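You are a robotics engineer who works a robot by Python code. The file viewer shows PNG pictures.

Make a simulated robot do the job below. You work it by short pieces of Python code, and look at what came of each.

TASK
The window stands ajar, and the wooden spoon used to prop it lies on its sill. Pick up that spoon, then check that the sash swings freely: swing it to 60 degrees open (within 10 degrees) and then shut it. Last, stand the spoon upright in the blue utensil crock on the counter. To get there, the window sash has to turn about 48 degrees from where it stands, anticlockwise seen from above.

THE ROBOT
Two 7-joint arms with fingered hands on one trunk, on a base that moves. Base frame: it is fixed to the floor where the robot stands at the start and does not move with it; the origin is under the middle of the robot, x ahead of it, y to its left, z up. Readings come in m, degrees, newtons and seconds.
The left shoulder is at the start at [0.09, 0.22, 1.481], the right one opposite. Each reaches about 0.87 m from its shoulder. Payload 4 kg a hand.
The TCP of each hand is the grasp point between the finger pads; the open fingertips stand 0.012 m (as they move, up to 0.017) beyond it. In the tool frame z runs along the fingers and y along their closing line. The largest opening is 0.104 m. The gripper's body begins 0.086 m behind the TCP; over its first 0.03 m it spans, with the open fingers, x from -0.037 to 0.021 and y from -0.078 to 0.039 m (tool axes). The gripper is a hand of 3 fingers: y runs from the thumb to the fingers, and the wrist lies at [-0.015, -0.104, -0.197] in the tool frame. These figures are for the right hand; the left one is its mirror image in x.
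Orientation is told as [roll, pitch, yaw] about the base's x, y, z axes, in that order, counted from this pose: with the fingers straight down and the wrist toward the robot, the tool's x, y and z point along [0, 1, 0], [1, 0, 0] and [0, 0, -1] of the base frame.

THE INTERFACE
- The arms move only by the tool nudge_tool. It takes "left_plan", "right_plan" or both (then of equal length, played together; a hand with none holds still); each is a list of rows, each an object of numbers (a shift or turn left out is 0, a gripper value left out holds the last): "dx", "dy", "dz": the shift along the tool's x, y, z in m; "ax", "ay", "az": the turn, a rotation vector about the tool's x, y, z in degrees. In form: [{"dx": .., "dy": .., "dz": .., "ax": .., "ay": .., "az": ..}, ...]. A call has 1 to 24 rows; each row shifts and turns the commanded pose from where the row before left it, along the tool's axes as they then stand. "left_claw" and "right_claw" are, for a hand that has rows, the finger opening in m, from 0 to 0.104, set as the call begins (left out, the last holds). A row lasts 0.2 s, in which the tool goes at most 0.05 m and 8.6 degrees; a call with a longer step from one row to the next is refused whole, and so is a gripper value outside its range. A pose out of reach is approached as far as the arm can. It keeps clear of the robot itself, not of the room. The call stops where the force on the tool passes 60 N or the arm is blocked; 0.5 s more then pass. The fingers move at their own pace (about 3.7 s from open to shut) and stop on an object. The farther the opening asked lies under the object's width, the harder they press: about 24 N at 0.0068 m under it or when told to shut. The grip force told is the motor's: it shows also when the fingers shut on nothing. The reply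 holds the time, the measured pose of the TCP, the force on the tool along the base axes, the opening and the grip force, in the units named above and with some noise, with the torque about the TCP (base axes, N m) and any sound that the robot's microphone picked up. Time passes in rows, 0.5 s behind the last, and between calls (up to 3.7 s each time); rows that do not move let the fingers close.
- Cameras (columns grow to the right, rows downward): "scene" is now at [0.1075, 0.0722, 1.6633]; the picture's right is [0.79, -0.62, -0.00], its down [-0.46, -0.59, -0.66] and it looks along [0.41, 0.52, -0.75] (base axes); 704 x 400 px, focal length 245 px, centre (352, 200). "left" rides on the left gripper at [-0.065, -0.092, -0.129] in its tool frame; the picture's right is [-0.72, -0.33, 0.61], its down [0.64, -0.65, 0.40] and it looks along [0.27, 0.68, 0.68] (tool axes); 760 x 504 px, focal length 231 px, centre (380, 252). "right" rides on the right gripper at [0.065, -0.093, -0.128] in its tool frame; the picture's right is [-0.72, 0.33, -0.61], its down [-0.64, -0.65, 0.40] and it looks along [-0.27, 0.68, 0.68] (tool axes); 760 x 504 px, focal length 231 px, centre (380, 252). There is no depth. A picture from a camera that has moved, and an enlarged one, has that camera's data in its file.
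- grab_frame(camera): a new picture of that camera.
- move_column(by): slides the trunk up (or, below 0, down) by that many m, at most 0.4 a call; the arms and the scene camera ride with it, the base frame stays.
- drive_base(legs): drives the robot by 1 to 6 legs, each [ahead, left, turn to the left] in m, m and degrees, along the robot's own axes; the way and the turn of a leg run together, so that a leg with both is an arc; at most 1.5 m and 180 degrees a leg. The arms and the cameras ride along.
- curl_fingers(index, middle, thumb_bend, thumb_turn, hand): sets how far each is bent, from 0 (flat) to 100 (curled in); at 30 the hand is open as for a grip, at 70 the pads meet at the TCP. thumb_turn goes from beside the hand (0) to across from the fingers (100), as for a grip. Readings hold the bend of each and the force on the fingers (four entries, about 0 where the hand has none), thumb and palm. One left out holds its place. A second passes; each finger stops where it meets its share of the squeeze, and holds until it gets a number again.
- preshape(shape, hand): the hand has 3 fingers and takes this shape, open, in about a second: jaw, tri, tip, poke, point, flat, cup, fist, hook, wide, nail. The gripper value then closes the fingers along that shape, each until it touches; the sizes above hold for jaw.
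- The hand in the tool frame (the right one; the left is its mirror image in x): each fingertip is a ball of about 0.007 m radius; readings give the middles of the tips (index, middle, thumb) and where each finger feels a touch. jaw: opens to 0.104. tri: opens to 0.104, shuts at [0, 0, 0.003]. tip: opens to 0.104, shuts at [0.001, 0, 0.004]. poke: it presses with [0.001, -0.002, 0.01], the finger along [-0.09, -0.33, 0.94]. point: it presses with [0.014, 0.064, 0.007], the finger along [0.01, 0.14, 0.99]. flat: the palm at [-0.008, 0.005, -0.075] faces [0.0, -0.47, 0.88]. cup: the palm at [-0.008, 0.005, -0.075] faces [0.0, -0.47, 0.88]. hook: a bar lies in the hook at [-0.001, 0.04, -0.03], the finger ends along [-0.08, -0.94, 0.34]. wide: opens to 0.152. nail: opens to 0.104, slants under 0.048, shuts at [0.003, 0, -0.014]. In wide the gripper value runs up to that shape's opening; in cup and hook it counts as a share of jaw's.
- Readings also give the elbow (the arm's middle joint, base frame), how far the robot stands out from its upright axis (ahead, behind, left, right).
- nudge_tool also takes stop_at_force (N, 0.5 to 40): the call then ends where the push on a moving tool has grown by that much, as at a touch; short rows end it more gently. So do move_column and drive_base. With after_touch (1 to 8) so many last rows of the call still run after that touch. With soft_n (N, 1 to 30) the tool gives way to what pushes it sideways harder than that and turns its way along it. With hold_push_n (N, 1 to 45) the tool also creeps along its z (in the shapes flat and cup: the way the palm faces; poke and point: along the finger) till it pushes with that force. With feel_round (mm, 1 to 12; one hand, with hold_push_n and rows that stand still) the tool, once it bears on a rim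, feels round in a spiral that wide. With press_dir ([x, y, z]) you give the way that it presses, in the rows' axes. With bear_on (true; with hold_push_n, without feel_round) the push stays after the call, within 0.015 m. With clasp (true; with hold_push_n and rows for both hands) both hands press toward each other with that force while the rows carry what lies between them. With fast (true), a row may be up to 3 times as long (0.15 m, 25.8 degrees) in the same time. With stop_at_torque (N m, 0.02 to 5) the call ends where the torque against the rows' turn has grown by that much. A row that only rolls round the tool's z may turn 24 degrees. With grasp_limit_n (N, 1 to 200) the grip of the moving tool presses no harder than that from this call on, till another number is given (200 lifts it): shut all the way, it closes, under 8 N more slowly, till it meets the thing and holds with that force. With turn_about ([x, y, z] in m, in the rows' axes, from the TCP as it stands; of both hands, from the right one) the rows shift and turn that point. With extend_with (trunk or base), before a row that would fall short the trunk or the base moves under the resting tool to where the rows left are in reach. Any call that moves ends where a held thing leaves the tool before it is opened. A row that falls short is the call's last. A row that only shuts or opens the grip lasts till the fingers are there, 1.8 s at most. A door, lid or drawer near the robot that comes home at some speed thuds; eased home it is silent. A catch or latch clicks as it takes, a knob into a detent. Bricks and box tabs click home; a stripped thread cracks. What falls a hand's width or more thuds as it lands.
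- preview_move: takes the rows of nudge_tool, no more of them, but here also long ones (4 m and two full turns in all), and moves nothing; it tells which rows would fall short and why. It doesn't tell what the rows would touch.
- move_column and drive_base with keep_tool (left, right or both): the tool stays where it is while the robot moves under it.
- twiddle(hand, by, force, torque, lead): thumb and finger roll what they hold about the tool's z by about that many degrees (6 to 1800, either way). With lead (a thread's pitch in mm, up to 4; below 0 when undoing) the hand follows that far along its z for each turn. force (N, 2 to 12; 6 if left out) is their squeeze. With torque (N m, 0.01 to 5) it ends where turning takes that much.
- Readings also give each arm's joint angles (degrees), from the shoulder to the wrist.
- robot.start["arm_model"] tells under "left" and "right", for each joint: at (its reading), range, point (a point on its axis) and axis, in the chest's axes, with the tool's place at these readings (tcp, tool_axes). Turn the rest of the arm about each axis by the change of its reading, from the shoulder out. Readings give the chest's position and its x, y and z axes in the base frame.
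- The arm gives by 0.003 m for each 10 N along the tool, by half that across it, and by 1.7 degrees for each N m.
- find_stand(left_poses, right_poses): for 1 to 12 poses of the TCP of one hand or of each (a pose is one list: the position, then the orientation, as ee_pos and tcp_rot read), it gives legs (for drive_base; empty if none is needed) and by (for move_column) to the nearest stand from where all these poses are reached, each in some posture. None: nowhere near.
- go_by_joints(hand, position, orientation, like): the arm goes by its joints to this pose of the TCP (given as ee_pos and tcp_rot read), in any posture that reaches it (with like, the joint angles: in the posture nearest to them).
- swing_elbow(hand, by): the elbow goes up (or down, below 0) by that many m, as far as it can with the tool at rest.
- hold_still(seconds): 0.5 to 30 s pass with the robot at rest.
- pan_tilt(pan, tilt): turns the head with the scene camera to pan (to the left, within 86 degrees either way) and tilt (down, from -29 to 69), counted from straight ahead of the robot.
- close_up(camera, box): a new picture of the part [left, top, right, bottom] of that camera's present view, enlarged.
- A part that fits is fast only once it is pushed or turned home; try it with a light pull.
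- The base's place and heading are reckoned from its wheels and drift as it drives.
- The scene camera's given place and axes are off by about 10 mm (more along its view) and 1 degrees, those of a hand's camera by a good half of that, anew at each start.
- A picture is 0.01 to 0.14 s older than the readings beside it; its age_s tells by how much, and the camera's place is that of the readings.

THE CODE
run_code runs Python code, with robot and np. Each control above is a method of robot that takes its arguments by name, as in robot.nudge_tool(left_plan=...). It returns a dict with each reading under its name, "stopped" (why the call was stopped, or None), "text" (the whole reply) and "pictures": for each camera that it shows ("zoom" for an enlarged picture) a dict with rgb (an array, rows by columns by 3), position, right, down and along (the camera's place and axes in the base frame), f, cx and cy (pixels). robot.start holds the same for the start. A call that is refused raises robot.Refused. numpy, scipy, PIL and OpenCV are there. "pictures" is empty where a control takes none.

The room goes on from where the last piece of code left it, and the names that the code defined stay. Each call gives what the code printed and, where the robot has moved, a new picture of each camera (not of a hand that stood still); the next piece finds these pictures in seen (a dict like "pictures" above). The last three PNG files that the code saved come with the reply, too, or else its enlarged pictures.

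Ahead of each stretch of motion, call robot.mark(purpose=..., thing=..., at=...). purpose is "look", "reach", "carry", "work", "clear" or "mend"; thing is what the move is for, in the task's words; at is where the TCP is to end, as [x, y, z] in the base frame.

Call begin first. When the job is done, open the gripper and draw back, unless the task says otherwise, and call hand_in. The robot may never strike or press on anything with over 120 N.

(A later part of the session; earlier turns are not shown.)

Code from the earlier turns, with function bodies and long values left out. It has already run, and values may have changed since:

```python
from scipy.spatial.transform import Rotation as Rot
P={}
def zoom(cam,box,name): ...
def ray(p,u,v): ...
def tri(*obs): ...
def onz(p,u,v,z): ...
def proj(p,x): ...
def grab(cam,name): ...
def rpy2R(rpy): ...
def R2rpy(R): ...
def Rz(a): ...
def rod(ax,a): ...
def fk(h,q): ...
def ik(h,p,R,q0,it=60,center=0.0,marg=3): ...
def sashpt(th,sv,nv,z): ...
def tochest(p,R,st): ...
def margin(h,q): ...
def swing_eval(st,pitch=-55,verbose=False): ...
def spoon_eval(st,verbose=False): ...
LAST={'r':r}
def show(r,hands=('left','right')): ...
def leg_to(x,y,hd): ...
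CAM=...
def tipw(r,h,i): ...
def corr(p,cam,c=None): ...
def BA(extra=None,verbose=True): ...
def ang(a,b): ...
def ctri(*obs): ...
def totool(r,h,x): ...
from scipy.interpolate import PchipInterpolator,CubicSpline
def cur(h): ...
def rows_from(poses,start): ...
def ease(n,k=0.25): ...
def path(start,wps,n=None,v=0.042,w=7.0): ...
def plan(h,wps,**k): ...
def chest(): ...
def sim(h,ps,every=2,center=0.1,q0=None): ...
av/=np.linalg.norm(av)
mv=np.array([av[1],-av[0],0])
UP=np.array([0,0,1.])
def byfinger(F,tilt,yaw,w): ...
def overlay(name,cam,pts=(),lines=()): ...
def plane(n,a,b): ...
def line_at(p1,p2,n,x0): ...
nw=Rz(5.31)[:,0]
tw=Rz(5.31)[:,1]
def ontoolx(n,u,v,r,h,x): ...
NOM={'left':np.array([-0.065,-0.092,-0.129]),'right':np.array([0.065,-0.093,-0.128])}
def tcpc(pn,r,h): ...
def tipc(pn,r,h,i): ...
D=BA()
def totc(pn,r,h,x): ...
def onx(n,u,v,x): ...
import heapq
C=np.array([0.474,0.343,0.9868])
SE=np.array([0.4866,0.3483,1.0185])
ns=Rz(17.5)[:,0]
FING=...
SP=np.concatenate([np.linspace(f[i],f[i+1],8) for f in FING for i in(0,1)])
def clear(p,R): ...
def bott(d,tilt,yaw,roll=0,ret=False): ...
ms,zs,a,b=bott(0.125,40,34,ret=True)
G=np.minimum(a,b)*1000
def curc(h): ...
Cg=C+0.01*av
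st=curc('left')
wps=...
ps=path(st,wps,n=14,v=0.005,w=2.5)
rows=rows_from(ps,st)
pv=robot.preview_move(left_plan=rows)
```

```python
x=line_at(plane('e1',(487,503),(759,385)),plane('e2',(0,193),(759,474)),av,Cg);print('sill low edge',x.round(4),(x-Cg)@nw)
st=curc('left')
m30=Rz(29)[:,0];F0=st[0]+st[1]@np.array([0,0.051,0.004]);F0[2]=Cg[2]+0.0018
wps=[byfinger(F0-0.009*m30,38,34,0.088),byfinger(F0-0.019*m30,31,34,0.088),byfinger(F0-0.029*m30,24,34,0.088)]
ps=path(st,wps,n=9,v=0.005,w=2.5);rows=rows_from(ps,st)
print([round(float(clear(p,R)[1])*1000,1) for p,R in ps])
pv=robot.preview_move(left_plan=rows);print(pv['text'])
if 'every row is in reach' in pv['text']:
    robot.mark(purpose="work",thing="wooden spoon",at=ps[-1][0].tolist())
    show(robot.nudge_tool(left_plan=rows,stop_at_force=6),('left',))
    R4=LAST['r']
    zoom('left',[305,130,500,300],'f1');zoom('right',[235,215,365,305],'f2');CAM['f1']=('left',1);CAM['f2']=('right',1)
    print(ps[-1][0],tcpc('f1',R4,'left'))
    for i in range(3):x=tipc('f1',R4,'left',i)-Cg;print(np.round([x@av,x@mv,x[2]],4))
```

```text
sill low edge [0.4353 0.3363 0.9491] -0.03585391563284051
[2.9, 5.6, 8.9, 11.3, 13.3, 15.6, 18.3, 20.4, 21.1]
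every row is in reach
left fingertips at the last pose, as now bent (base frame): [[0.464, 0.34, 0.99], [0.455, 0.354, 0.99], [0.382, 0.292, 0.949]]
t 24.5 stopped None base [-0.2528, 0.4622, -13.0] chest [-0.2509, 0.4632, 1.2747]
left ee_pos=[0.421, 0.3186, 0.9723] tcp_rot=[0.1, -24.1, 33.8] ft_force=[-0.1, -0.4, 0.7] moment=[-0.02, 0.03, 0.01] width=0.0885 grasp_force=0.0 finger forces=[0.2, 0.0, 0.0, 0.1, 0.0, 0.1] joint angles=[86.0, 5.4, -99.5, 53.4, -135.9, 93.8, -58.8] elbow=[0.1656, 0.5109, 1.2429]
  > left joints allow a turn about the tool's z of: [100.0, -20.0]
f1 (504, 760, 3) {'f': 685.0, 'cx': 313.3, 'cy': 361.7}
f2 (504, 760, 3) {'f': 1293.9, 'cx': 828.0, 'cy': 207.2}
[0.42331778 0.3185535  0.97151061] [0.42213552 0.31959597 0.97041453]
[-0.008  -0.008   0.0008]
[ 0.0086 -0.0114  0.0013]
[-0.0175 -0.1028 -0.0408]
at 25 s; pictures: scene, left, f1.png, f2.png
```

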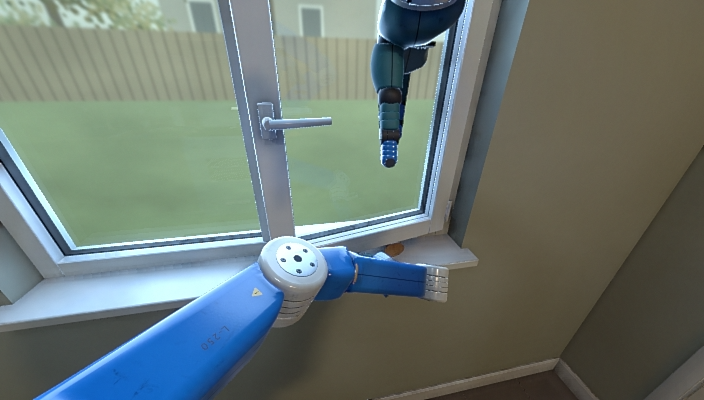

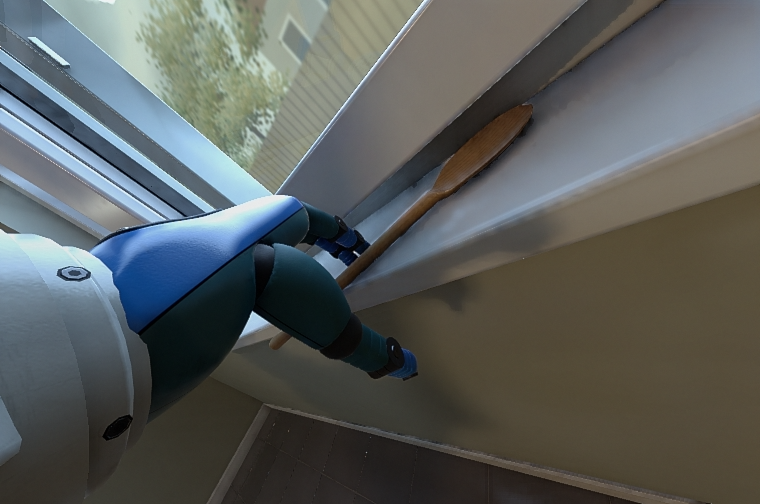

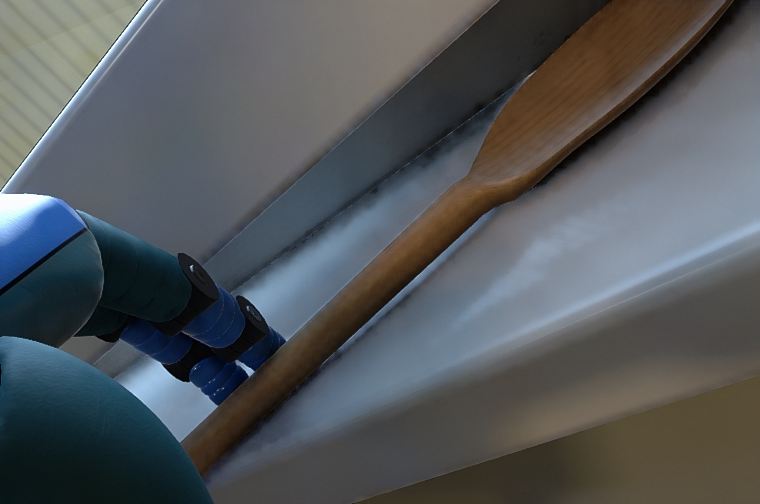

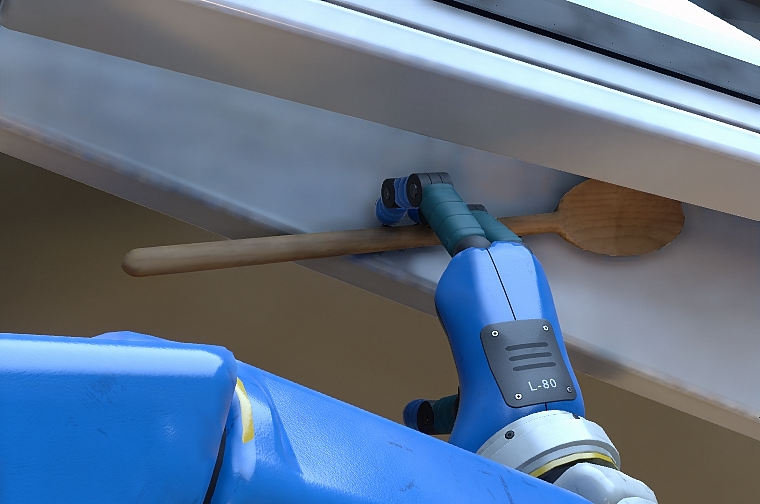

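```python
P['f0']=seen['left'];CAM['f0']=('left',1)
e_,n_=ctri(('f0',274,344),('f2',136,262)),ctri(('f1',482,190),('f2',560,222));print(e_,n_)
p1=plane('f1',(197,457),(465,204));p2=plane('f2',(136,262),(545,223))
a2=e_[0]-n_[0];a2[2]=0;a2/=np.linalg.norm(a2);m2=np.array([a2[1],-a2[0],0]);print('yaw',np.degrees(np.arctan2(m2[1],m2[0])))
st=curc('left');F1=st[0]+st[1]@np.array([0,0.051,0.004])
C2=line_at(p1,p2,a2,F1);print('C2',C2.round(4),'d',(e_[0]-C2)@a2,'F-C',((F1-C2)@m2).round(4),(F1-C2)[2].round(4),'inside',(C2-np.array([0.4353,0.3363,0]))@nw,'c',(SE-C2)@ns)
print('sill back',line_at(plane('f1',(116,380),(530,73)),(nw,nw@D['sillback']),tw,C).round(4))
```

```text
(array([0.3769, 0.4419, 0.9835]), [0.0008, 0.0008]) (array([0.4983, 0.2694, 0.9853]), [0.0004, 0.0004])
yaw 35.13666124861927
C2 [0.4503 0.338  0.9839] d 0.1271694254242555 F-C 0.0146 0.0037 inside 0.01506540291463176 c 0.03773726485613417
sill back [0.5808 0.3529 0.977 ]
at 25 s; pictures: none, as the robot has not moved
```

```python
Ff=F1-0.0105*m2;Ff[2]=0.9880
n=12
ps=[byfinger(F1+(Ff-F1)*t**2+UP*0.0015*np.sin(np.pi*t),24-8*min(1,t*1.5),34+t,0.088-0.068*t) for t in (np.arange(n)+1)/n]
rows=rows_from(ps,st)
pv=robot.preview_move(left_plan=rows);print(pv['text'])
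if 'every row is in reach' in pv['text']:
    robot.mark(purpose="reach",thing="wooden spoon",at=ps[-1][0].tolist())
    show(robot.nudge_tool(left_plan=rows,left_claw=0.020,grasp_limit_n=14),('left',))
    R5=LAST['r'];print(R5['left_fingertips'])
    zoom('left',[305,190,465,340],'g1');zoom('right',[235,215,365,305],'g2');CAM['g1']=('left',1);CAM['g2']=('right',1)
    print(ps[-1][0],tcpc('g1',R5,'left'))
    for i in range(3):x=tipc('g1',R5,'left',i)-C2;print(np.round([x@a2,x@m2,x[2]],4))
```

```text
every row is in reach
left fingertips at the last pose, as now bent (base frame): [[0.482, 0.353, 1.0], [0.473, 0.367, 1.0], [0.398, 0.3, 0.973]]
t 27.4 stopped None base [-0.2528, 0.4622, -13.0] chest [-0.2509, 0.4631, 1.2747]
left ee_pos=[0.4377, 0.3289, 0.9895] tcp_rot=[-0.2, -15.9, 35.1] ft_force=[-0.6, -0.4, -0.4] moment=[0.04, 0.02, 0.0] width=0.0195 grasp_force=0.0 finger forces=[0.1, 0.0, 0.1, 0.0, 0.7, 0.0] joint angles=[87.1, 10.5, -94.8, 53.9, -130.8, 90.2, -63.8] elbow=[0.1761, 0.5307, 1.2589]
  > left_touch: [-, -, [-0.003, -0.0129, 0.0057]]
  > left joints allow a turn about the tool's z of: [90.0, -20.0]
[[-0.0056, 0.0174, 0.0035], [0.011, 0.017, 0.0032], [0.0005, -0.019, 0.0027]]
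g1 (504, 760, 3) {'f': 776.4, 'cx': 363.2, 'cy': 208.3}
g2 (504, 760, 3) {'f': 1293.9, 'cx': 828.0, 'cy': 207.2}
[0.43929901 0.33035995 0.98715921] [0.43823855 0.32964431 0.98762216]
[-0.0056  0.003   0.0052]
[0.011  0.0026 0.0053]
[ 0.0006 -0.0322 -0.0041]
at 27 s; pictures: scene, left, g1.png, g2.png
```

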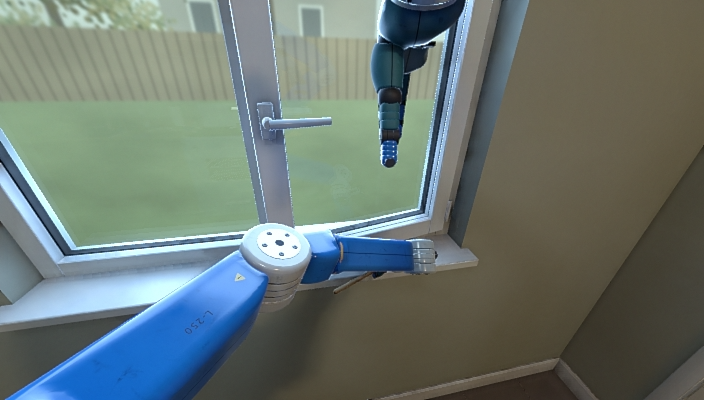

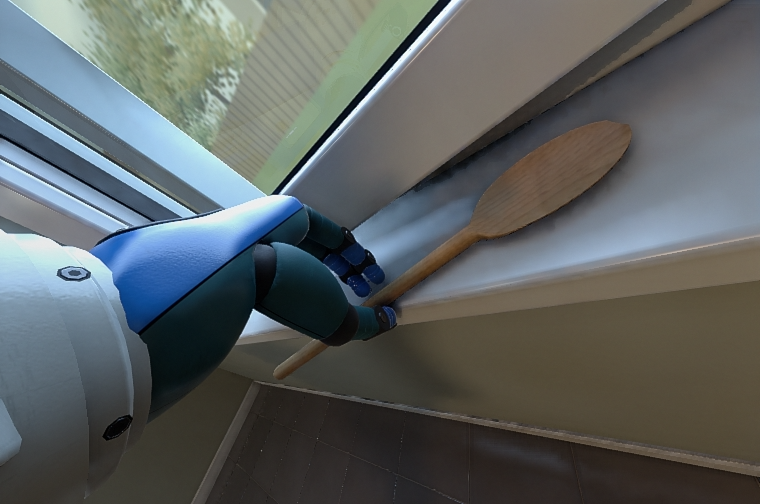

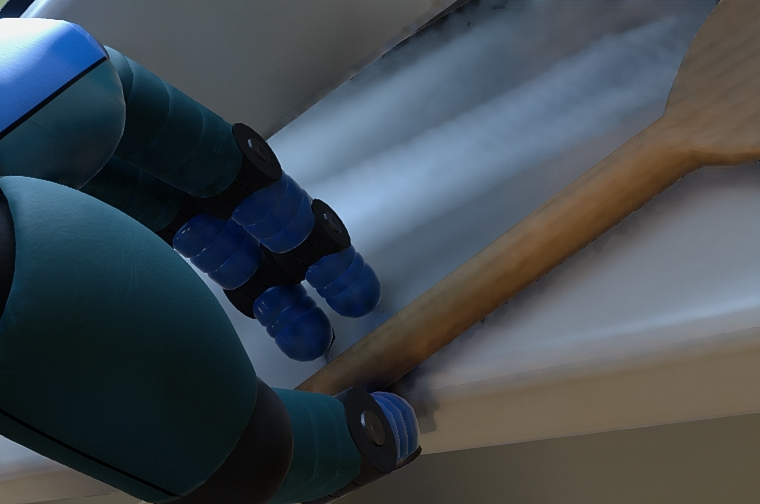

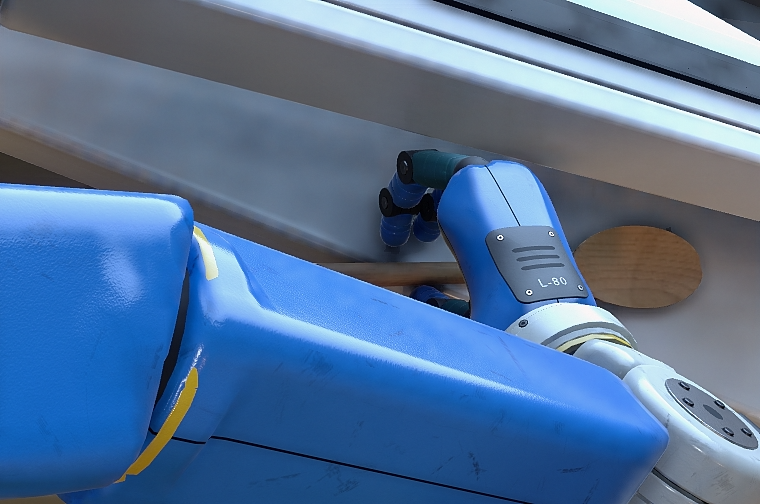

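```python
P['g0']=seen['left'];CAM['g0']=('left',1)
p1=plane('g1',(370,364),(672,150));p2=plane('g2',(360,274),(463,273))
st=curc('left')
xa=line_at(p1,p2,a2,st[0]);xb=line_at(p1,p2,a2,st[0]-0.06*a2)
print(xa.round(4),xb.round(4),'tool',(st[1].T@(xa-st[0])).round(4),(st[1].T@(xb-st[0])).round(4))
print('btip',ctri(('g0',629,126),('g2',703,266)))
th=st[0]+st[1]@np.array([-0.003,-0.0129,0.0057]);print('thumb touch',th.round(4),'handle inside',(xa-th)@nw)
print('middle',ctri(('g1',303,332),('g2',395,230)),tipc('g1',R5,'left',1))
zoom('scene',[320,255,420,305],'g3')
```

```text
[0.4322 0.3254 0.9878] [0.4616 0.2727 0.9886] tool [-0.     -0.007  -0.0022] [-0.06   -0.0128 -0.0044]
btip (array([0.5197, 0.1788, 0.9847]), [0.0005, 0.0005])
thumb touch [0.4311 0.3209 0.9786] handle inside 0.001542013858101977
middle (array([0.4463, 0.3479, 0.9882]), [0.0005, 0.0005]) [0.44602223 0.348546   0.98916499]
g3 (400, 704, 3) {'f': 1727.9, 'cx': 225.3, 'cy': -363.2}
at 27 s; pictures: g3.png
```

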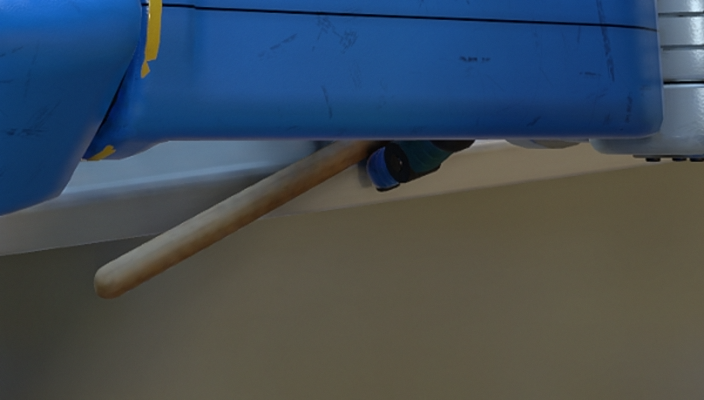

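```python
robot.mark(purpose="reach",thing="wooden spoon",at=(st[0]-0.006*st[1][:,1]).tolist())
show(robot.nudge_tool(left_plan=[{'dy':-0.004,'az':1.5},{'dy':-0.002,'az':1.0},{},{},{}],left_claw=0.0,grasp_limit_n=14),('left',))
R6=LAST['r'];print(R6['left_fingertips'])
zoom('left',[305,220,465,350],'h1');zoom('right',[235,215,365,305],'h2');CAM['h1']=('left',1);CAM['h2']=('right',1)
```

```text
t 28.9 stopped None base [-0.2528, 0.4622, -13.0] chest [-0.2515, 0.4641, 1.2771]
left ee_pos=[0.4328, 0.3265, 0.9896] tcp_rot=[0.5, -16.1, 32.8] ft_force=[0.6, -0.2, 3.5] moment=[0.04, -0.03, -0.04] width=0.0082 grasp_force=14.2 finger forces=[9.1, 6.7, 0.0, 0.0, 11.9, 0.1] joint angles=[87.4, 10.9, -95.2, 55.8, -131.1, 90.0, -64.4] elbow=[0.1806, 0.5297, 1.2622]
  > left_touch: [[-0.0067, 0.0017, 0.004], [0.0098, 0.0023, 0.0061], [0.0, -0.0097, 0.003]]
  > left joints allow a turn about the tool's z of: [90.0, -20.0]
[[-0.0062, 0.0064, 0.0044], [0.0099, 0.0064, 0.0028], [0.0007, -0.0154, 0.0024]]
h1 (504, 760, 3) {'f': 895.8, 'cx': 360.6, 'cy': 124.1}
h2 (504, 760, 3) {'f': 1293.9, 'cx': 828.0, 'cy': 207.2}
at 29 s; pictures: scene, left, h1.png, h2.png
```

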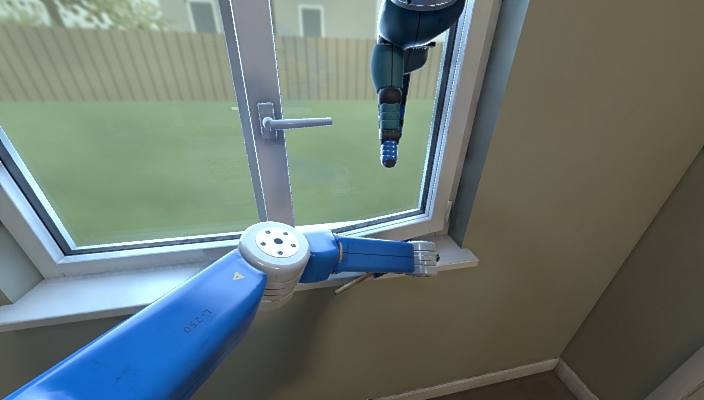

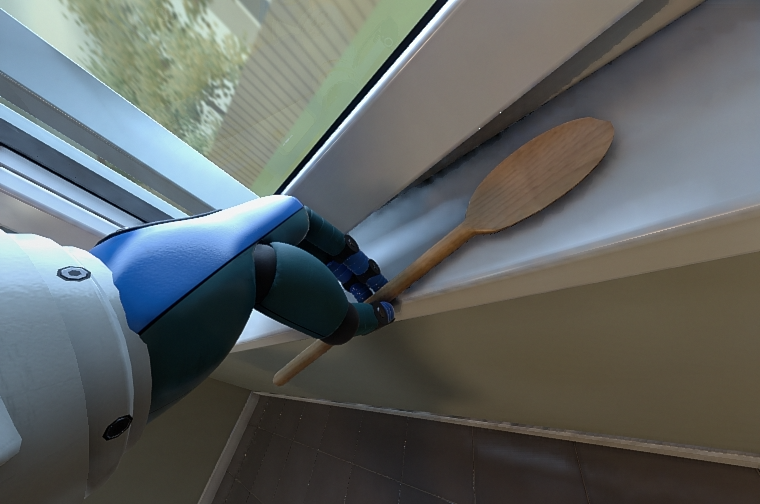

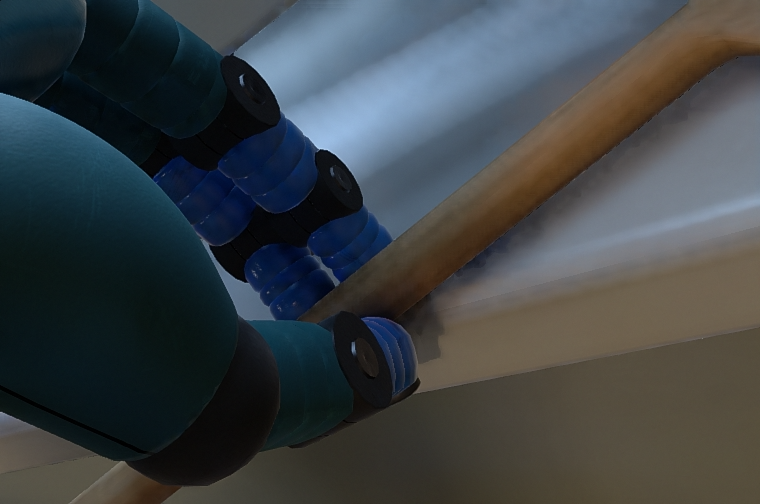

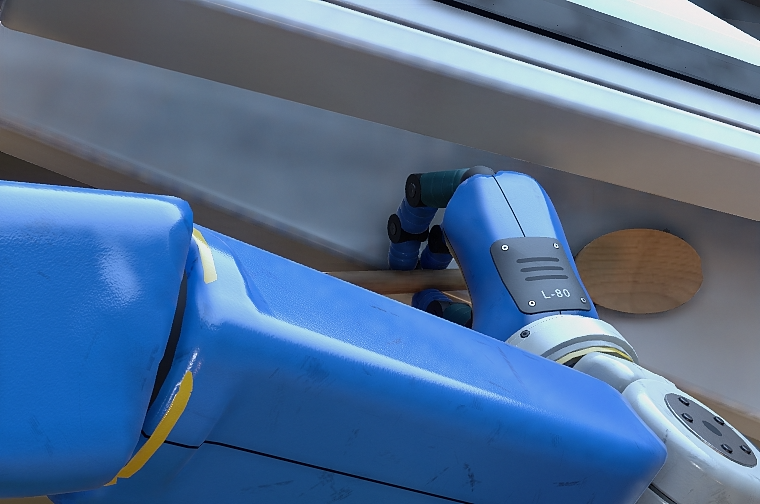

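```python
st=cur('left');rows,ps=plan('left',[(st[0]+0.016*UP-0.002*m2,st[1])],n=3)
robot.mark(purpose="carry",thing="wooden spoon",at=ps[-1][0].tolist())
show(robot.nudge_tool(left_plan=rows),('left',))
R7=LAST['r'];print(R7['left_fingertips'])
zoom('right',[235,215,365,305],'i2');CAM['i2']=('right',1);zoom('scene',[320,245,420,305],'i3');CAM['i3']=('scene',1)
```

```text
t 30.0 stopped None base [-0.2528, 0.4622, -13.0] chest [-0.2502, 0.464, 1.2763]
left ee_pos=[0.4322, 0.3242, 1.0051] tcp_rot=[0.6, -15.9, 32.6] ft_force=[0.2, 0.6, -0.4] moment=[-0.02, -0.01, -0.04] width=0.0074 grasp_force=14.3 finger forces=[8.0, 4.8, 0.0, 0.0, 12.7, 0.1] joint angles=[88.8, 12.0, -94.5, 57.5, -130.2, 91.1, -64.9] elbow=[0.1809, 0.5392, 1.2719]
  > left_touch: [[-0.0064, 0.0013, 0.0034], [0.0097, 0.001, 0.0037], [-0.0003, -0.0098, 0.0029]]
  > left joints allow a turn about the tool's z of: [90.0, -30.0]
[[-0.0059, 0.0048, 0.0032], [0.01, 0.0057, 0.0035], [0.0007, -0.0154, 0.0024]]
i2 (504, 760, 3) {'f': 1293.9, 'cx': 828.0, 'cy': 207.2}
i3 (400, 704, 3) {'f': 1636.2, 'cx': 232.0, 'cy': -300.0}
at 30 s; pictures: scene, left, i2.png, i3.png
```

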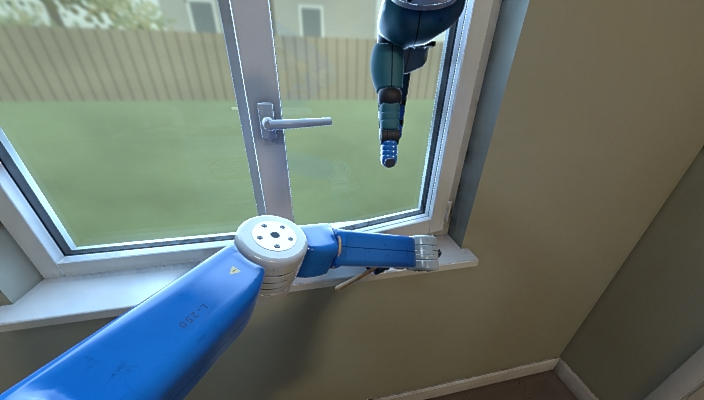

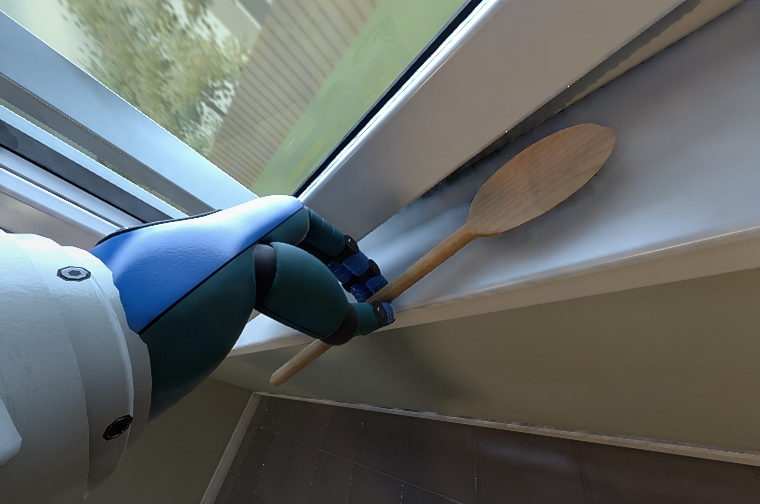

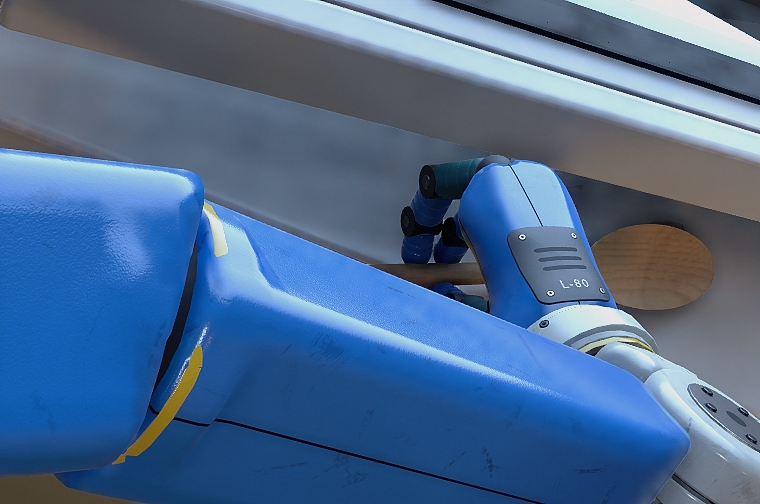

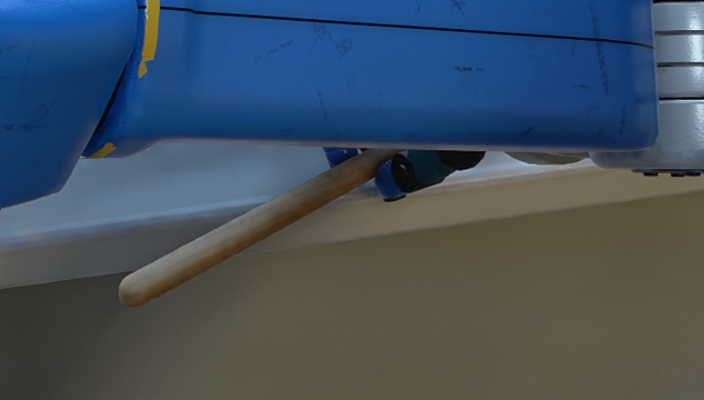

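```python
P['i0']=seen['left'];CAM['i0']=('left',1)
e_=ctri(('i0',277,379),('i3',134,289));b_=ctri(('i0',613,131),('i2',713,270));print(e_,b_)
SPE=totc('i0',R7,'left',e_[0]);SPB=totc('i0',R7,'left',b_[0]);print('spoon in tool',SPE,SPB)
H=np.array([0.5805,0.0462,0]);W0=5.45
print('sash',ang('jointH','sashF'),ang('glassH','glassF'),'wall',ang('sillc','sillL'))
for n in('ltip','lhub','sashF'):print(n,(Rz(-17.55)@(D[n]-H)).round(4))
def shake(hd,lean=0):
    z=Rz(hd)[:,0];x=-UP;y=np.cross(z,x);return np.array([x,y,z]).T@Rot.from_euler('y',lean,degrees=True).as_matrix()
def lever(th,back=0,pitch=-55):
    R=rpy2R([0,pitch,W0+th]);return sashpt(th,0.485,-0.0395,1.417)-back*R[:,2],R
stL=cur('left')
Rm=Rot.from_matrix([stL[1],shake(-55)]);from scipy.spatial.transform import Slerp
sl=Slerp([0,1],Rm)
wL=[(stL[0]+[-0.06,0.0,0.012],sl(0.04).as_matrix()),([0.29,0.47,1.05],sl(0.45).as_matrix()),([0.23,0.68,1.08],shake(-55))]
rowsL,psL=plan('left',wL);print(len(rowsL));sim('left',psL,3)
print(robot.preview_move(left_plan=rowsL)['text'])
rowsR,psR=plan('right',[lever(12.1,0.06)],n=len(rowsL)-6)
q=sim('right',psR+[lever(t) for t in(12,20,28,36,44,52,60,52,44,36,28,20,12,6,0,-1)],2)
print(robot.preview_move(right_plan=rows_from([psR[-1]]+[lever(t) for t in(12,20,28,36,44,52,60,52,44,36,28,20,12,6,0,-1)],cur('right')))['text'])
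```

```text
(array([0.3651, 0.4314, 1.0013]), [0.0007, 0.0007]) (array([0.5113, 0.1775, 0.9979]), [0.0006, 0.0006])
spoon in tool [ 0.1265 -0.0015  0.0027] [-0.1662 -0.0155 -0.0008]
sash 17.5 17.63 wall 5.49
ltip [-0.0388  0.4208  1.4177]
lhub [-0.0397  0.5425  1.4164]
sashF [0.0057 0.571  1.0166]
17
0 [0.423 0.324 1.007] [  93.   13. -102.   61. -122.   88.  -60.] 0.0 elb [0.18 0.53 1.29] wr [0.28 0.25 1.17]
3 [0.336 0.351 1.029] [ 106.   24. -112.   98. -118.   85.  -28.] 0.0 elb [0.18 0.57 1.38] wr [0.18 0.31 1.19]
6 [0.302 0.437 1.045] [ 107.   43. -120.  127. -142.   85.   -0.] 0.0 elb [0.19 0.67 1.4 ] wr [0.12 0.45 1.18]
9 [0.275 0.511 1.057] [ 114.   45. -144.  141. -161.   87.   36.] 0.0493 elb [0.17 0.69 1.44] wr [0.09 0.56 1.16]
12 [0.248 0.593 1.07 ] [ 114.   37. -144.  141. -161.  105.   75.] 0.1641 elb [0.18 0.64 1.43] wr [0.07 0.54 1.14]
15 [0.231 0.673 1.079] [ 104.  -20. -144.  141. -138.  112.  160.] 0.3893 elb [0.07 0.4  1.27] wr [-0.11  0.54  1.06]
16 [0.23 0.68 1.08] [ 102.  -20. -144.  141. -132.  112.  166.] 0.3905 elb [0.08 0.4  1.26] wr [-0.12  0.55  1.05]
left hand would fall short: row 10, 11, 12, 13, 14, 15, 16, 17 (row 10: joint 3, 5 at its end (1 is at the shoulder); short by 0.013 m and 3.0 degrees; another posture of the arm reaches the last pose; with extend_with the robot looks for a place from which the rows are in reach)
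left fingertips at the last pose, as now bent (base frame): [[0.235, 0.681, 1.084], [0.236, 0.681, 1.068], [0.218, 0.67, 1.078]]
0 [0.184 0.374 1.436] [129.  51. -68. 100.  99. -98.  78.] 0.0 elb [-0.03  0.09  1.53] wr [0.07 0.38 1.63]
2 [0.217 0.396 1.439] [131.  52. -73. 103.  90. -87.  78.] 0.0 elb [-0.04  0.1   1.54] wr [0.07 0.39 1.61]
4 [0.255 0.42  1.442] [127.  51. -73. 106.  76. -77.  80.] 0.0 elb [-0.02  0.09  1.52] wr [0.08 0.39 1.58]
6 [0.293 0.445 1.446] [122.  48. -72. 108.  58. -70.  83.] 0.0 elb [-0.    0.09  1.5 ] wr [0.1  0.4  1.54]
8 [0.331 0.47  1.45 ] [114.  45. -71. 108.  38. -63.  86.] 0.0 elb [0.03 0.1  1.47] wr [0.12 0.4  1.5 ]
10 [0.35  0.482 1.451] [109.  42. -68. 106.  27. -59.  85.] 0.0 elb [0.05 0.1  1.44] wr [0.14 0.4  1.48]
12 [0.336 0.467 1.417] [100.  47. -65. 112.  24. -51.  83.] 0.0 elb [0.04 0.06 1.4 ] wr [0.14 0.36 1.44]
14 [0.23  0.384 1.417] [ 91.  76. -58. 130.  38. -24.  76.] 0.0 elb [-0.08 -0.05  1.39] wr [0.07 0.23 1.44]
16 [0.15  0.274 1.417] [ 121.  104. -101.  129.   26.   25.   91.] 0.0 elb [-0.24 -0.07  1.42] wr [0.04 0.08 1.44]
18 [0.15  0.274 1.417] [111. 104. -90. 129.  24.  25.  94.] 0.0 elb [-0.24 -0.07  1.41] wr [0.04 0.08 1.44]
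20 [0.23  0.384 1.417] [ 93.  76. -61. 130.  36. -23.  79.] 0.0 elb [-0.09 -0.05  1.4 ] wr [0.07 0.23 1.44]
22 [0.336 0.467 1.417] [ 97.  46. -62. 112.  24. -52.  80.] 0.0 elb [0.04 0.06 1.38] wr [0.14 0.36 1.44]
24 [0.446 0.514 1.417] [102.  24. -65.  83.  17. -58.  79.] 0.0 elb [0.09 0.17 1.38] wr [0.23 0.45 1.44]
26 [0.503 0.527 1.417] [105.  12. -65.  61.  14. -55.  78.] 0.0 elb [0.1  0.24 1.38] wr [0.28 0.49 1.44]
every row is in reach
right fingertips at the last pose, as now bent (base frame): [[0.537, 0.537, 1.464], [0.54, 0.52, 1.464], [0.47, 0.526, 1.369]]
at 30 s; pictures: scene
```

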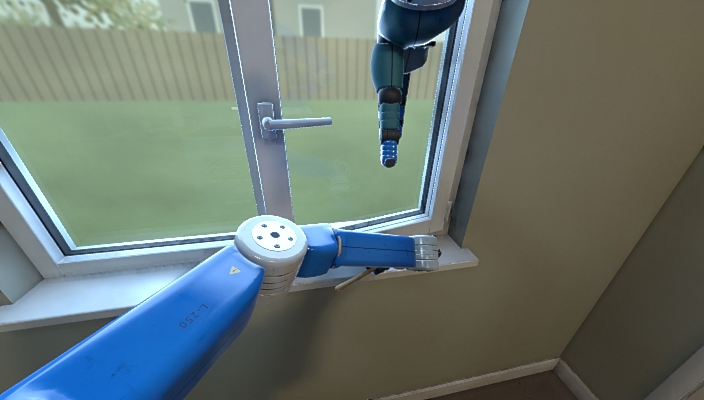

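```python
c,Rc=chest();q0=np.array(R7['left_joint angles']);rng=np.random.default_rng(0)
def wfk(h,q): x,R,pts,_=fk(h,q);return Rc@x+c,Rc@R,pts@Rc.T+c
cands=[]
for pos,hd in[([0.22,0.80,0.98],-15),([0.22,0.72,0.98],-40),([0.20,0.88,1.0],5),([0.22,0.78,0.98],20),([0.22,0.70,0.98],-70)]:
    sols=[]
    for k in range(25):
        qi=np.array([0,30,-10,90,rng.uniform(-160,160),rng.uniform(-60,60),rng.uniform(-170,170)])
        q,e=ik('left',Rc.T@(np.array(pos)-c),Rc.T@shake(hd),qi,it=50,center=0.2)
        if e<1e-3 and all(np.abs(q-x).max()>35 for x in sols):sols.append(q)
    for q in sols:print(pos,hd,q.round(0),'marg',round(margin('left',q)),'dist',np.abs(q-q0).max().round(0));cands.append(q)
```

```text
[0.22, 0.8, 0.98] -15 [ -29.   64.  -30.  123.  -65.  -77. -151.] marg 21 dist 168.0
[0.22, 0.8, 0.98] -15 [-34. -14.  22. 123. -53.   1. 147.] marg 9 dist 211.0
[0.22, 0.8, 0.98] -15 [-39.   5.   9. 123.  94.  19.  10.] marg 21 dist 224.0
[0.22, 0.8, 0.98] -15 [-34. -13.  22. 123.   6.   1.  88.] marg 10 dist 153.0
[0.22, 0.8, 0.98] -15 [-38.  43. -13. 123. 107.  57.  21.] marg 21 dist 237.0
[0.22, 0.8, 0.98] -15 [ -34.  -13.   21.  123. -129.   -1. -137.] marg 10 dist 123.0
[0.22, 0.72, 0.98] -40 [-40.  12.   8. 122.  -1.   6. 110.] marg 22 dist 174.0
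[0.22, 0.72, 0.98] -40 [-37.  54. -17. 122.  94.  43.  37.] marg 22 dist 224.0
[0.22, 0.72, 0.98] -40 [-38.   1.  15. 122. 114. -13. -11.] marg 22 dist 244.0
[0.22, 0.72, 0.98] -40 [ -41.   20.    4.  122. -124.  -10. -123.] marg 22 dist 130.0
[0.22, 0.72, 0.98] -40 [ -24.   72.  -38.  123.  -77.  -64. -139.] marg 21 dist 155.0
[0.2, 0.88, 1.0] 5 [-33.  62. -22. 125. 126.  90.  25.] marg 19 dist 256.0
[0.2, 0.88, 1.0] 5 [-36.   1.  15. 125. 105.  34.  -4.] marg 19 dist 236.0
[0.2, 0.88, 1.0] 5 [-28. -19.  30. 126. -70. -13. 160.] marg 4 dist 225.0
[0.2, 0.88, 1.0] 5 [ -35.   58.  -18.  125.  -57.  -86. -157.] marg 15 dist 177.0
[0.22, 0.78, 0.98] 20 [-25. -20.   5. 117.  76.  49.  -1.] marg 3 dist 207.0
[0.22, 0.78, 0.98] 20 [-21.  17. -17. 118. 100.  87.  -2.] marg 26 dist 231.0
[0.22, 0.7, 0.98] -70 [-29.  14.  23. 110. 115. -44.  -1.] marg 34 dist 245.0
[0.22, 0.7, 0.98] -70 [-31.  70. -20. 110.  54.  37.  87.] marg 34 dist 185.0
[0.22, 0.7, 0.98] -70 [ -21.   81.  -37.  111. -111.  -48. -102.] marg 33 dist 139.0
[0.22, 0.7, 0.98] -70 [-36.  51.  -3. 110.  15.  26. 117.] marg 30 dist 182.0
at 30 s; pictures: none, as the robot has not moved
```

```python
q1,e=ik('left',Rc.T@(stL[0]+[-0.07,0.0,0.008]-c),Rc.T@stL[1],q0,it=30)
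qT,e2=ik('left',Rc.T@(np.array([0.22,0.73,1.0])-c),Rc.T@shake(-58),[-25,62,-25,115,-111,-40,-110],it=50)
print(q1.round(0),qT.round(0),e,e2)
def jpath(h,qs,start,n=None,m=12,**k):
    L=np.r_[0,np.cumsum([np.abs(b-a).max() for a,b in zip(qs[:-1],qs[1:])])];f=PchipInterpolator(L,np.array(qs))
    x0,Ra,_=wfk(h,qs[0]);dp=start[0]-x0;dR=start[1]@Ra.T
    wps=[]
    for t in np.linspace(0,L[-1],m+1)[1:]:
        x,R,_=wfk(h,f(t));wps.append((x+dp,dR@R))
    return path(start,wps,n=n,**k)
psL=jpath('left',[q0,q1,qT],stL,v=0.04,w=6.5);rowsL=rows_from(psL,stL);print(len(rowsL))
for p,R in psL:
    E=p+R@SPE;B=p+R@SPB
    print(p.round(3),R2rpy(R).round(0),'end',E.round(2),'bowl',B.round(2),'to sill face',[round(float(0.459-nw@x),3) for x in(E,p,B)],'to sash',[round(float((SE-x)@ns),3) for x in(E,p,B)])
sim('left',psL,3,center=0.02)
print(robot.preview_move(left_plan=rowsL[:24])['text'])
```

```text
[  90.   16.  -93.   76. -129.  101.  -55.] [ -38.   71.  -16.  117. -104.  -40. -112.] 9.517833418207879e-07 8.94571006915334e-07
31
[0.423 0.324 1.007] [  1. -16.  33.] end [0.35 0.43 1.01] bowl [0.5  0.18 1.  ] to sill face [0.068, 0.008, -0.055] to sash [0.103, 0.068, 0.039]
[0.393 0.323 1.01 ] [  0. -17.  34.] end [0.32 0.43 1.01] bowl [0.47 0.18 1.01] to sill face [0.098, 0.038, -0.028] to sash [0.133, 0.097, 0.065]
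[0.355 0.328 1.01 ] [  1. -14.  31.] end [0.29 0.44 1.01] bowl [0.43 0.18 1.  ] to sill face [0.132, 0.075, 0.016] to sash [0.163, 0.132, 0.106]
[0.332 0.334 0.998] [ 1. -8. 29.] end [0.27 0.44 1.  ] bowl [0.4  0.18 0.99] to sill face [0.149, 0.098, 0.046] to sash [0.178, 0.152, 0.135]
[0.311 0.337 0.982] [ 1. -2. 27.] end [0.25 0.45 0.98] bowl [0.37 0.18 0.98] to sill face [0.167, 0.118, 0.071] to sash [0.194, 0.171, 0.158]
[0.292 0.338 0.967] [-0.  4. 26.] end [0.24 0.45 0.96] bowl [0.35 0.18 0.97] to sill face [0.183, 0.137, 0.093] to sash [0.209, 0.189, 0.18]
[0.273 0.338 0.953] [-2. 10. 25.] end [0.22 0.45 0.95] bowl [0.33 0.18 0.96] to sill face [0.2, 0.156, 0.114] to sash [0.225, 0.206, 0.199]
[0.256 0.338 0.942] [-4. 16. 24.] end [0.2  0.45 0.93] bowl [0.31 0.18 0.96] to sill face [0.217, 0.173, 0.131] to sash [0.241, 0.223, 0.216]
[0.24  0.337 0.932] [-7. 22. 22.] end [0.18 0.45 0.92] bowl [0.3  0.18 0.96] to sill face [0.234, 0.189, 0.147] to sash [0.258, 0.239, 0.231]
[0.225 0.336 0.924] [-10.  28.  21.] end [0.17 0.45 0.9 ] bowl [0.28 0.18 0.96] to sill face [0.25, 0.204, 0.159] to sash [0.274, 0.253, 0.243]
[0.212 0.335 0.92 ] [-15.  33.  19.] end [0.15 0.44 0.89] bowl [0.27 0.19 0.96] to sill face [0.265, 0.217, 0.169] to sash [0.289, 0.266, 0.251]
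[0.201 0.335 0.916] [-20.  38.  17.] end [0.14 0.44 0.88] bowl [0.27 0.19 0.97] to sill face [0.279, 0.228, 0.175] to sash [0.304, 0.276, 0.256]
[0.194 0.335 0.915] [-26.  42.  14.] end [0.13 0.43 0.87] bowl [0.27 0.2  0.98] to sill face [0.29, 0.235, 0.176] to sash [0.315, 0.283, 0.255]
[0.19  0.337 0.916] [-33.  46.  10.] end [0.12 0.43 0.87] bowl [0.27 0.21 0.99] to sill face [0.299, 0.239, 0.173] to sash [0.325, 0.287, 0.251]
[0.187 0.342 0.917] [-41.  48.   6.] end [0.11 0.43 0.86] bowl [0.27 0.23 1.  ] to sill face [0.307, 0.241, 0.168] to sash [0.333, 0.288, 0.243]
[0.187 0.348 0.919] [-50.  49.   2.] end [0.11 0.43 0.86] bowl [0.28 0.24 1.01] to sill face [0.312, 0.241, 0.16] to sash [0.337, 0.286, 0.231]
[0.191 0.36  0.922] [-59.  50.  -2.] end [0.11 0.43 0.85] bowl [0.29 0.27 1.03] to sill face [0.311, 0.236, 0.149] to sash [0.337, 0.279, 0.214]
[0.197 0.375 0.926] [-67.  49.  -5.] end [0.11 0.43 0.85] bowl [0.3  0.3  1.04] to sill face [0.308, 0.228, 0.136] to sash [0.333, 0.268, 0.195]
[0.204 0.393 0.929] [-74.  47.  -6.] end [0.12 0.43 0.85] bowl [0.3  0.34 1.05] to sill face [0.301, 0.22, 0.125] to sash [0.326, 0.256, 0.177]
[0.213 0.417 0.932] [-79.  44.  -6.] end [0.13 0.45 0.84] bowl [0.31 0.38 1.06] to sill face [0.29, 0.208, 0.113] to sash [0.313, 0.24, 0.158]
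[0.222 0.445 0.936] [-84.  41.  -4.] end [0.14 0.46 0.84] bowl [0.32 0.42 1.07] to sill face [0.277, 0.197, 0.105] to sash [0.297, 0.223, 0.14]
[0.228 0.473 0.939] [-87.  37.  -1.] end [0.15 0.48 0.84] bowl [0.32 0.46 1.08] to sill face [0.264, 0.188, 0.102] to sash [0.281, 0.209, 0.128]
[0.234 0.505 0.943] [-89.  33.   3.] end [0.16 0.5  0.84] bowl [0.31 0.51 1.09] to sill face [0.25, 0.18, 0.102] to sash [0.262, 0.194, 0.119]
[0.238 0.54  0.948] [-90.  29.   7.] end [0.18 0.53 0.84] bowl [0.3  0.55 1.1 ] to sill face [0.235, 0.172, 0.105] to sash [0.242, 0.179, 0.113]
[0.241 0.574 0.953] [-90.  25.  11.] end [0.19 0.56 0.84] bowl [0.29 0.59 1.11] to sill face [0.22, 0.166, 0.112] to sash [0.221, 0.167, 0.112]
[0.241 0.606 0.96 ] [-90.  20.  16.] end [0.2  0.59 0.84] bowl [0.28 0.62 1.12] to sill face [0.207, 0.163, 0.122] to sash [0.202, 0.157, 0.115]
[0.239 0.638 0.968] [-90.  15.  20.] end [0.21 0.62 0.85] bowl [0.27 0.65 1.13] to sill face [0.195, 0.162, 0.135] to sash [0.184, 0.149, 0.121]
[0.235 0.67  0.977] [-90.  10.  24.] end [0.21 0.66 0.85] bowl [0.25 0.68 1.14] to sill face [0.185, 0.163, 0.15] to sash [0.167, 0.143, 0.129]
[0.229 0.7   0.987] [-90.   5.  28.] end [0.22 0.69 0.86] bowl [0.23 0.7  1.15] to sill face [0.177, 0.166, 0.166] to sash [0.152, 0.139, 0.14]
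[0.224 0.723 0.996] [-90.   1.  31.] end [0.22 0.72 0.87] bowl [0.21 0.72 1.16] to sill face [0.172, 0.169, 0.18] to sash [0.142, 0.138, 0.149]
[0.222 0.731 0.998] [-90.   0.  32.] end [0.22 0.73 0.87] bowl [0.21 0.72 1.16] to sill face [0.171, 0.17, 0.184] to sash [0.139, 0.137, 0.152]
0 [0.423 0.324 1.007] [  90.   13.  -96.   60. -128.   91.  -63.] 0.0 elb [0.18 0.53 1.28] wr [0.29 0.25 1.17]
3 [0.332 0.334 0.998] [  93.   21.  -99.   85. -120.   93.  -52.] 0.0 elb [0.19 0.57 1.31] wr [0.21 0.28 1.18]
6 [0.273 0.338 0.953] [  89.   29.  -97.   96. -114.   80.  -51.] 0.0 elb [0.2  0.62 1.3 ] wr [0.2  0.33 1.17]
9 [0.225 0.336 0.924] [  81.   37.  -94.  102. -111.   65.  -53.] 0.0 elb [0.2  0.68 1.27] wr [0.2  0.38 1.14]
12 [0.194 0.335 0.915] [  71.   45.  -90.  107. -110.   49.  -55.] 0.0 elb [0.19 0.74 1.23] wr [0.21 0.44 1.11]
15 [0.187 0.348 0.919] [  58.   53.  -86.  111. -112.   31.  -58.] 0.0 elb [0.16 0.8  1.2 ] wr [0.2  0.51 1.07]
18 [0.204 0.393 0.929] [  41.   62.  -76.  114. -123.   14.  -55.] 0.0 elb [0.1  0.87 1.17] wr [0.18 0.59 1.03]
21 [0.228 0.473 0.939] [  10.   64.  -49.  115. -134.    4.  -57.] 0.0 elb [-0.01  0.92  1.12] wr [0.15 0.67 1.  ]
24 [0.241 0.574 0.953] [ -16.   60.  -25.  116. -134.   -5.  -72.] 0.0 elb [-0.12  0.94  1.11] wr [0.1  0.75 0.98]
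27 [0.235 0.67  0.977] [ -33.   55.   -9.  116. -130.  -15.  -88.] 0.0 elb [-0.2   0.94  1.12] wr [0.06 0.81 0.98]
30 [0.222 0.731 0.998] [ -41.   55.   -3.  116. -127.  -25.  -98.] 0.0 elb [-0.24  0.94  1.14] wr [0.03 0.84 0.98]
every row is in reach
left fingertips at the last pose, as now bent (base frame): [[0.245, 0.537, 0.949], [0.238, 0.537, 0.935], [0.225, 0.536, 0.954]]
at 30 s; pictures: scene
```

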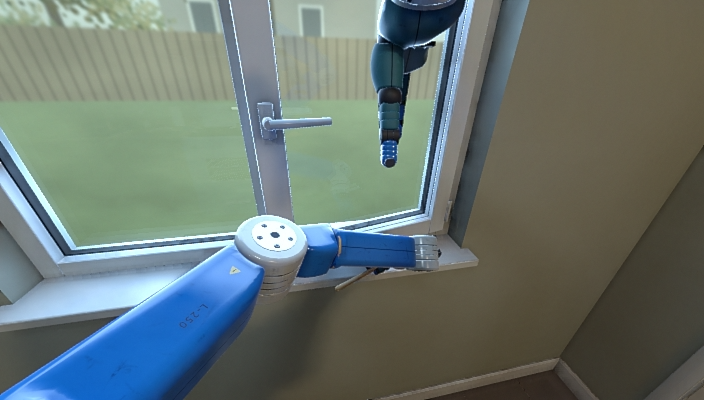

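```python
def tryL(wL,verbose=False):
    rows,ps=plan('left',wL,v=0.04,w=6.8)
    pv=robot.preview_move(left_plan=rows[:24]);print(len(rows),pv['text'].split('\n')[0][:200])
    if verbose: sim('left',ps,4,center=0.05)
    return rows,ps,pv
w1=(stL[0]+[-0.07,0.005,0.006],rpy2R([0,-12,29]))
for mid,rp in[([0.27,0.46,0.97],[-35,0,20]),([0.27,0.46,0.97],[-35,15,15]),([0.26,0.46,0.96],[-40,25,10])]:
    for end,hd,ln in[([0.22,0.72,0.98],-58,0),([0.22,0.70,0.96],-65,0)]:
        print(mid,rp,end,hd,end=' ');rows,ps,pv=tryL([w1,(mid,rpy2R(rp)),(end,shake(hd,ln))],hd==-58)
print(pv.keys())
```

```text
[0.27, 0.46, 0.97] [-35, 0, 20] [0.22, 0.72, 0.98] -58 18 left hand would fall short: row 9, 10, 11, 12, 13, 14, 15, 16, 17 (row 9: joint 5 at its end (1 is at the shoulder); short by 0.019 m and 5.0 degrees; another posture of the arm reaches the last pose;
0 [0.422 0.324 1.006] [  91.   13.  -99.   61. -125.   90.  -62.] 0.0 elb [0.18 0.53 1.28] wr [0.29 0.25 1.17]
4 [0.309 0.373 0.993] [  98.   35. -107.  108. -128.   79.  -35.] 0.0 elb [0.2  0.64 1.35] wr [0.18 0.37 1.17]
8 [0.267 0.468 0.97 ] [  74.   65. -105.  133. -161.   68.  -18.] 0.0732 elb [0.16 0.83 1.29] wr [0.12 0.56 1.12]
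12 [0.235 0.582 0.971] [ -28.   30.   -4.  131. -156.   28. -103.] 0.0 elb [-0.23  0.84  1.02] wr [0.06 0.71 1.04]
16 [0.22  0.711 0.979] [ -38.   55.   -8.  116. -120.  -26. -107.] 0.0 elb [-0.22  0.94  1.13] wr [0.03 0.82 0.97]
17 [0.22 0.72 0.98] [ -38.   59.  -11.  114. -118.  -31. -106.] 0.0 elb [-0.21  0.95  1.14] wr [0.03 0.83 0.96]
[0.27, 0.46, 0.97] [-35, 0, 20] [0.22, 0.7, 0.96] -65 18 left hand would fall short: row 9, 10, 11, 12, 13, 14, 15, 16, 17, 18 (row 9: joint 5 at its end (1 is at the shoulder); short by 0.017 m and 5.0 degrees; another posture of the arm reaches the last p
[0.27, 0.46, 0.97] [-35, 15, 15] [0.22, 0.72, 0.98] -58 20 every row is in reach
0 [0.422 0.324 1.006] [  91.   13.  -99.   61. -126.   90.  -62.] 0.0 elb [0.18 0.53 1.28] wr [0.29 0.25 1.17]
4 [0.315 0.362 0.998] [  97.   34. -104.  102. -121.   78.  -43.] 0.0 elb [0.2  0.64 1.35] wr [0.2  0.36 1.19]
8 [0.276 0.444 0.971] [  78.   64.  -99.  124. -144.   53.  -37.] 0.0 elb [0.16 0.82 1.31] wr [0.18 0.53 1.15]
12 [0.244 0.545 0.971] [  -5.   67.  -26.  131. -161.   34.  -60.] 0.0001 elb [-0.06  0.95  1.14] wr [0.12 0.69 1.09]
16 [0.224 0.656 0.975] [ -36.   45.   -2.  123. -135.   -0. -103.] 0.0 elb [-0.24  0.91  1.09] wr [0.05 0.79 1.01]
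19 [0.22 0.72 0.98] [ -38.   57.   -9.  114. -121.  -29. -104.] 0.0 elb [-0.22  0.95  1.14] wr [0.03 0.83 0.96]
[0.27, 0.46, 0.97] [-35, 15, 15] [0.22, 0.7, 0.96] -65 20 every row is in reach
[0.26, 0.46, 0.96] [-40, 25, 10] [0.22, 0.72, 0.98] -58 22 every row is in reach
0 [0.422 0.324 1.006] [  91.   13.  -99.   61. -126.   90.  -62.] 0.0 elb [0.18 0.54 1.28] wr [0.29 0.25 1.17]
4 [0.316 0.354 0.999] [  97.   32. -103.   99. -118.   78.  -46.] 0.0 elb [0.2  0.63 1.35] wr [0.21 0.34 1.19]
8 [0.277 0.415 0.969] [  82.   57.  -99.  117. -128.   53.  -46.] 0.0 elb [0.18 0.78 1.31] wr [0.21 0.5  1.17]
12 [0.248 0.502 0.96 ] [  42.   80.  -73.  126. -151.   26.  -43.] 0.0 elb [0.06 0.92 1.25] wr [0.17 0.66 1.1 ]
16 [0.228 0.604 0.965] [ -27.   55.   -9.  126. -148.   13.  -82.] 0.0 elb [-0.18  0.94  1.11] wr [0.08 0.76 1.03]
20 [0.22  0.712 0.978] [ -39.   54.   -7.  115. -124.  -25. -103.] 0.0 elb [-0.23  0.94  1.13] wr [0.03 0.83 0.97]
21 [0.22 0.72 0.98] [ -38.   56.   -9.  114. -121.  -29. -104.] 0.0 elb [-0.22  0.94  1.14] wr [0.03 0.83 0.96]
[0.26, 0.46, 0.96] [-40, 25, 10] [0.22, 0.7, 0.96] -65 22 every row is in reach
dict_keys(['stopped', 'text', 'every row is in reach', 'left fingertips at the last pose, as now bent (base frame)', 'pictures'])
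at 30 s; pictures: scene
```

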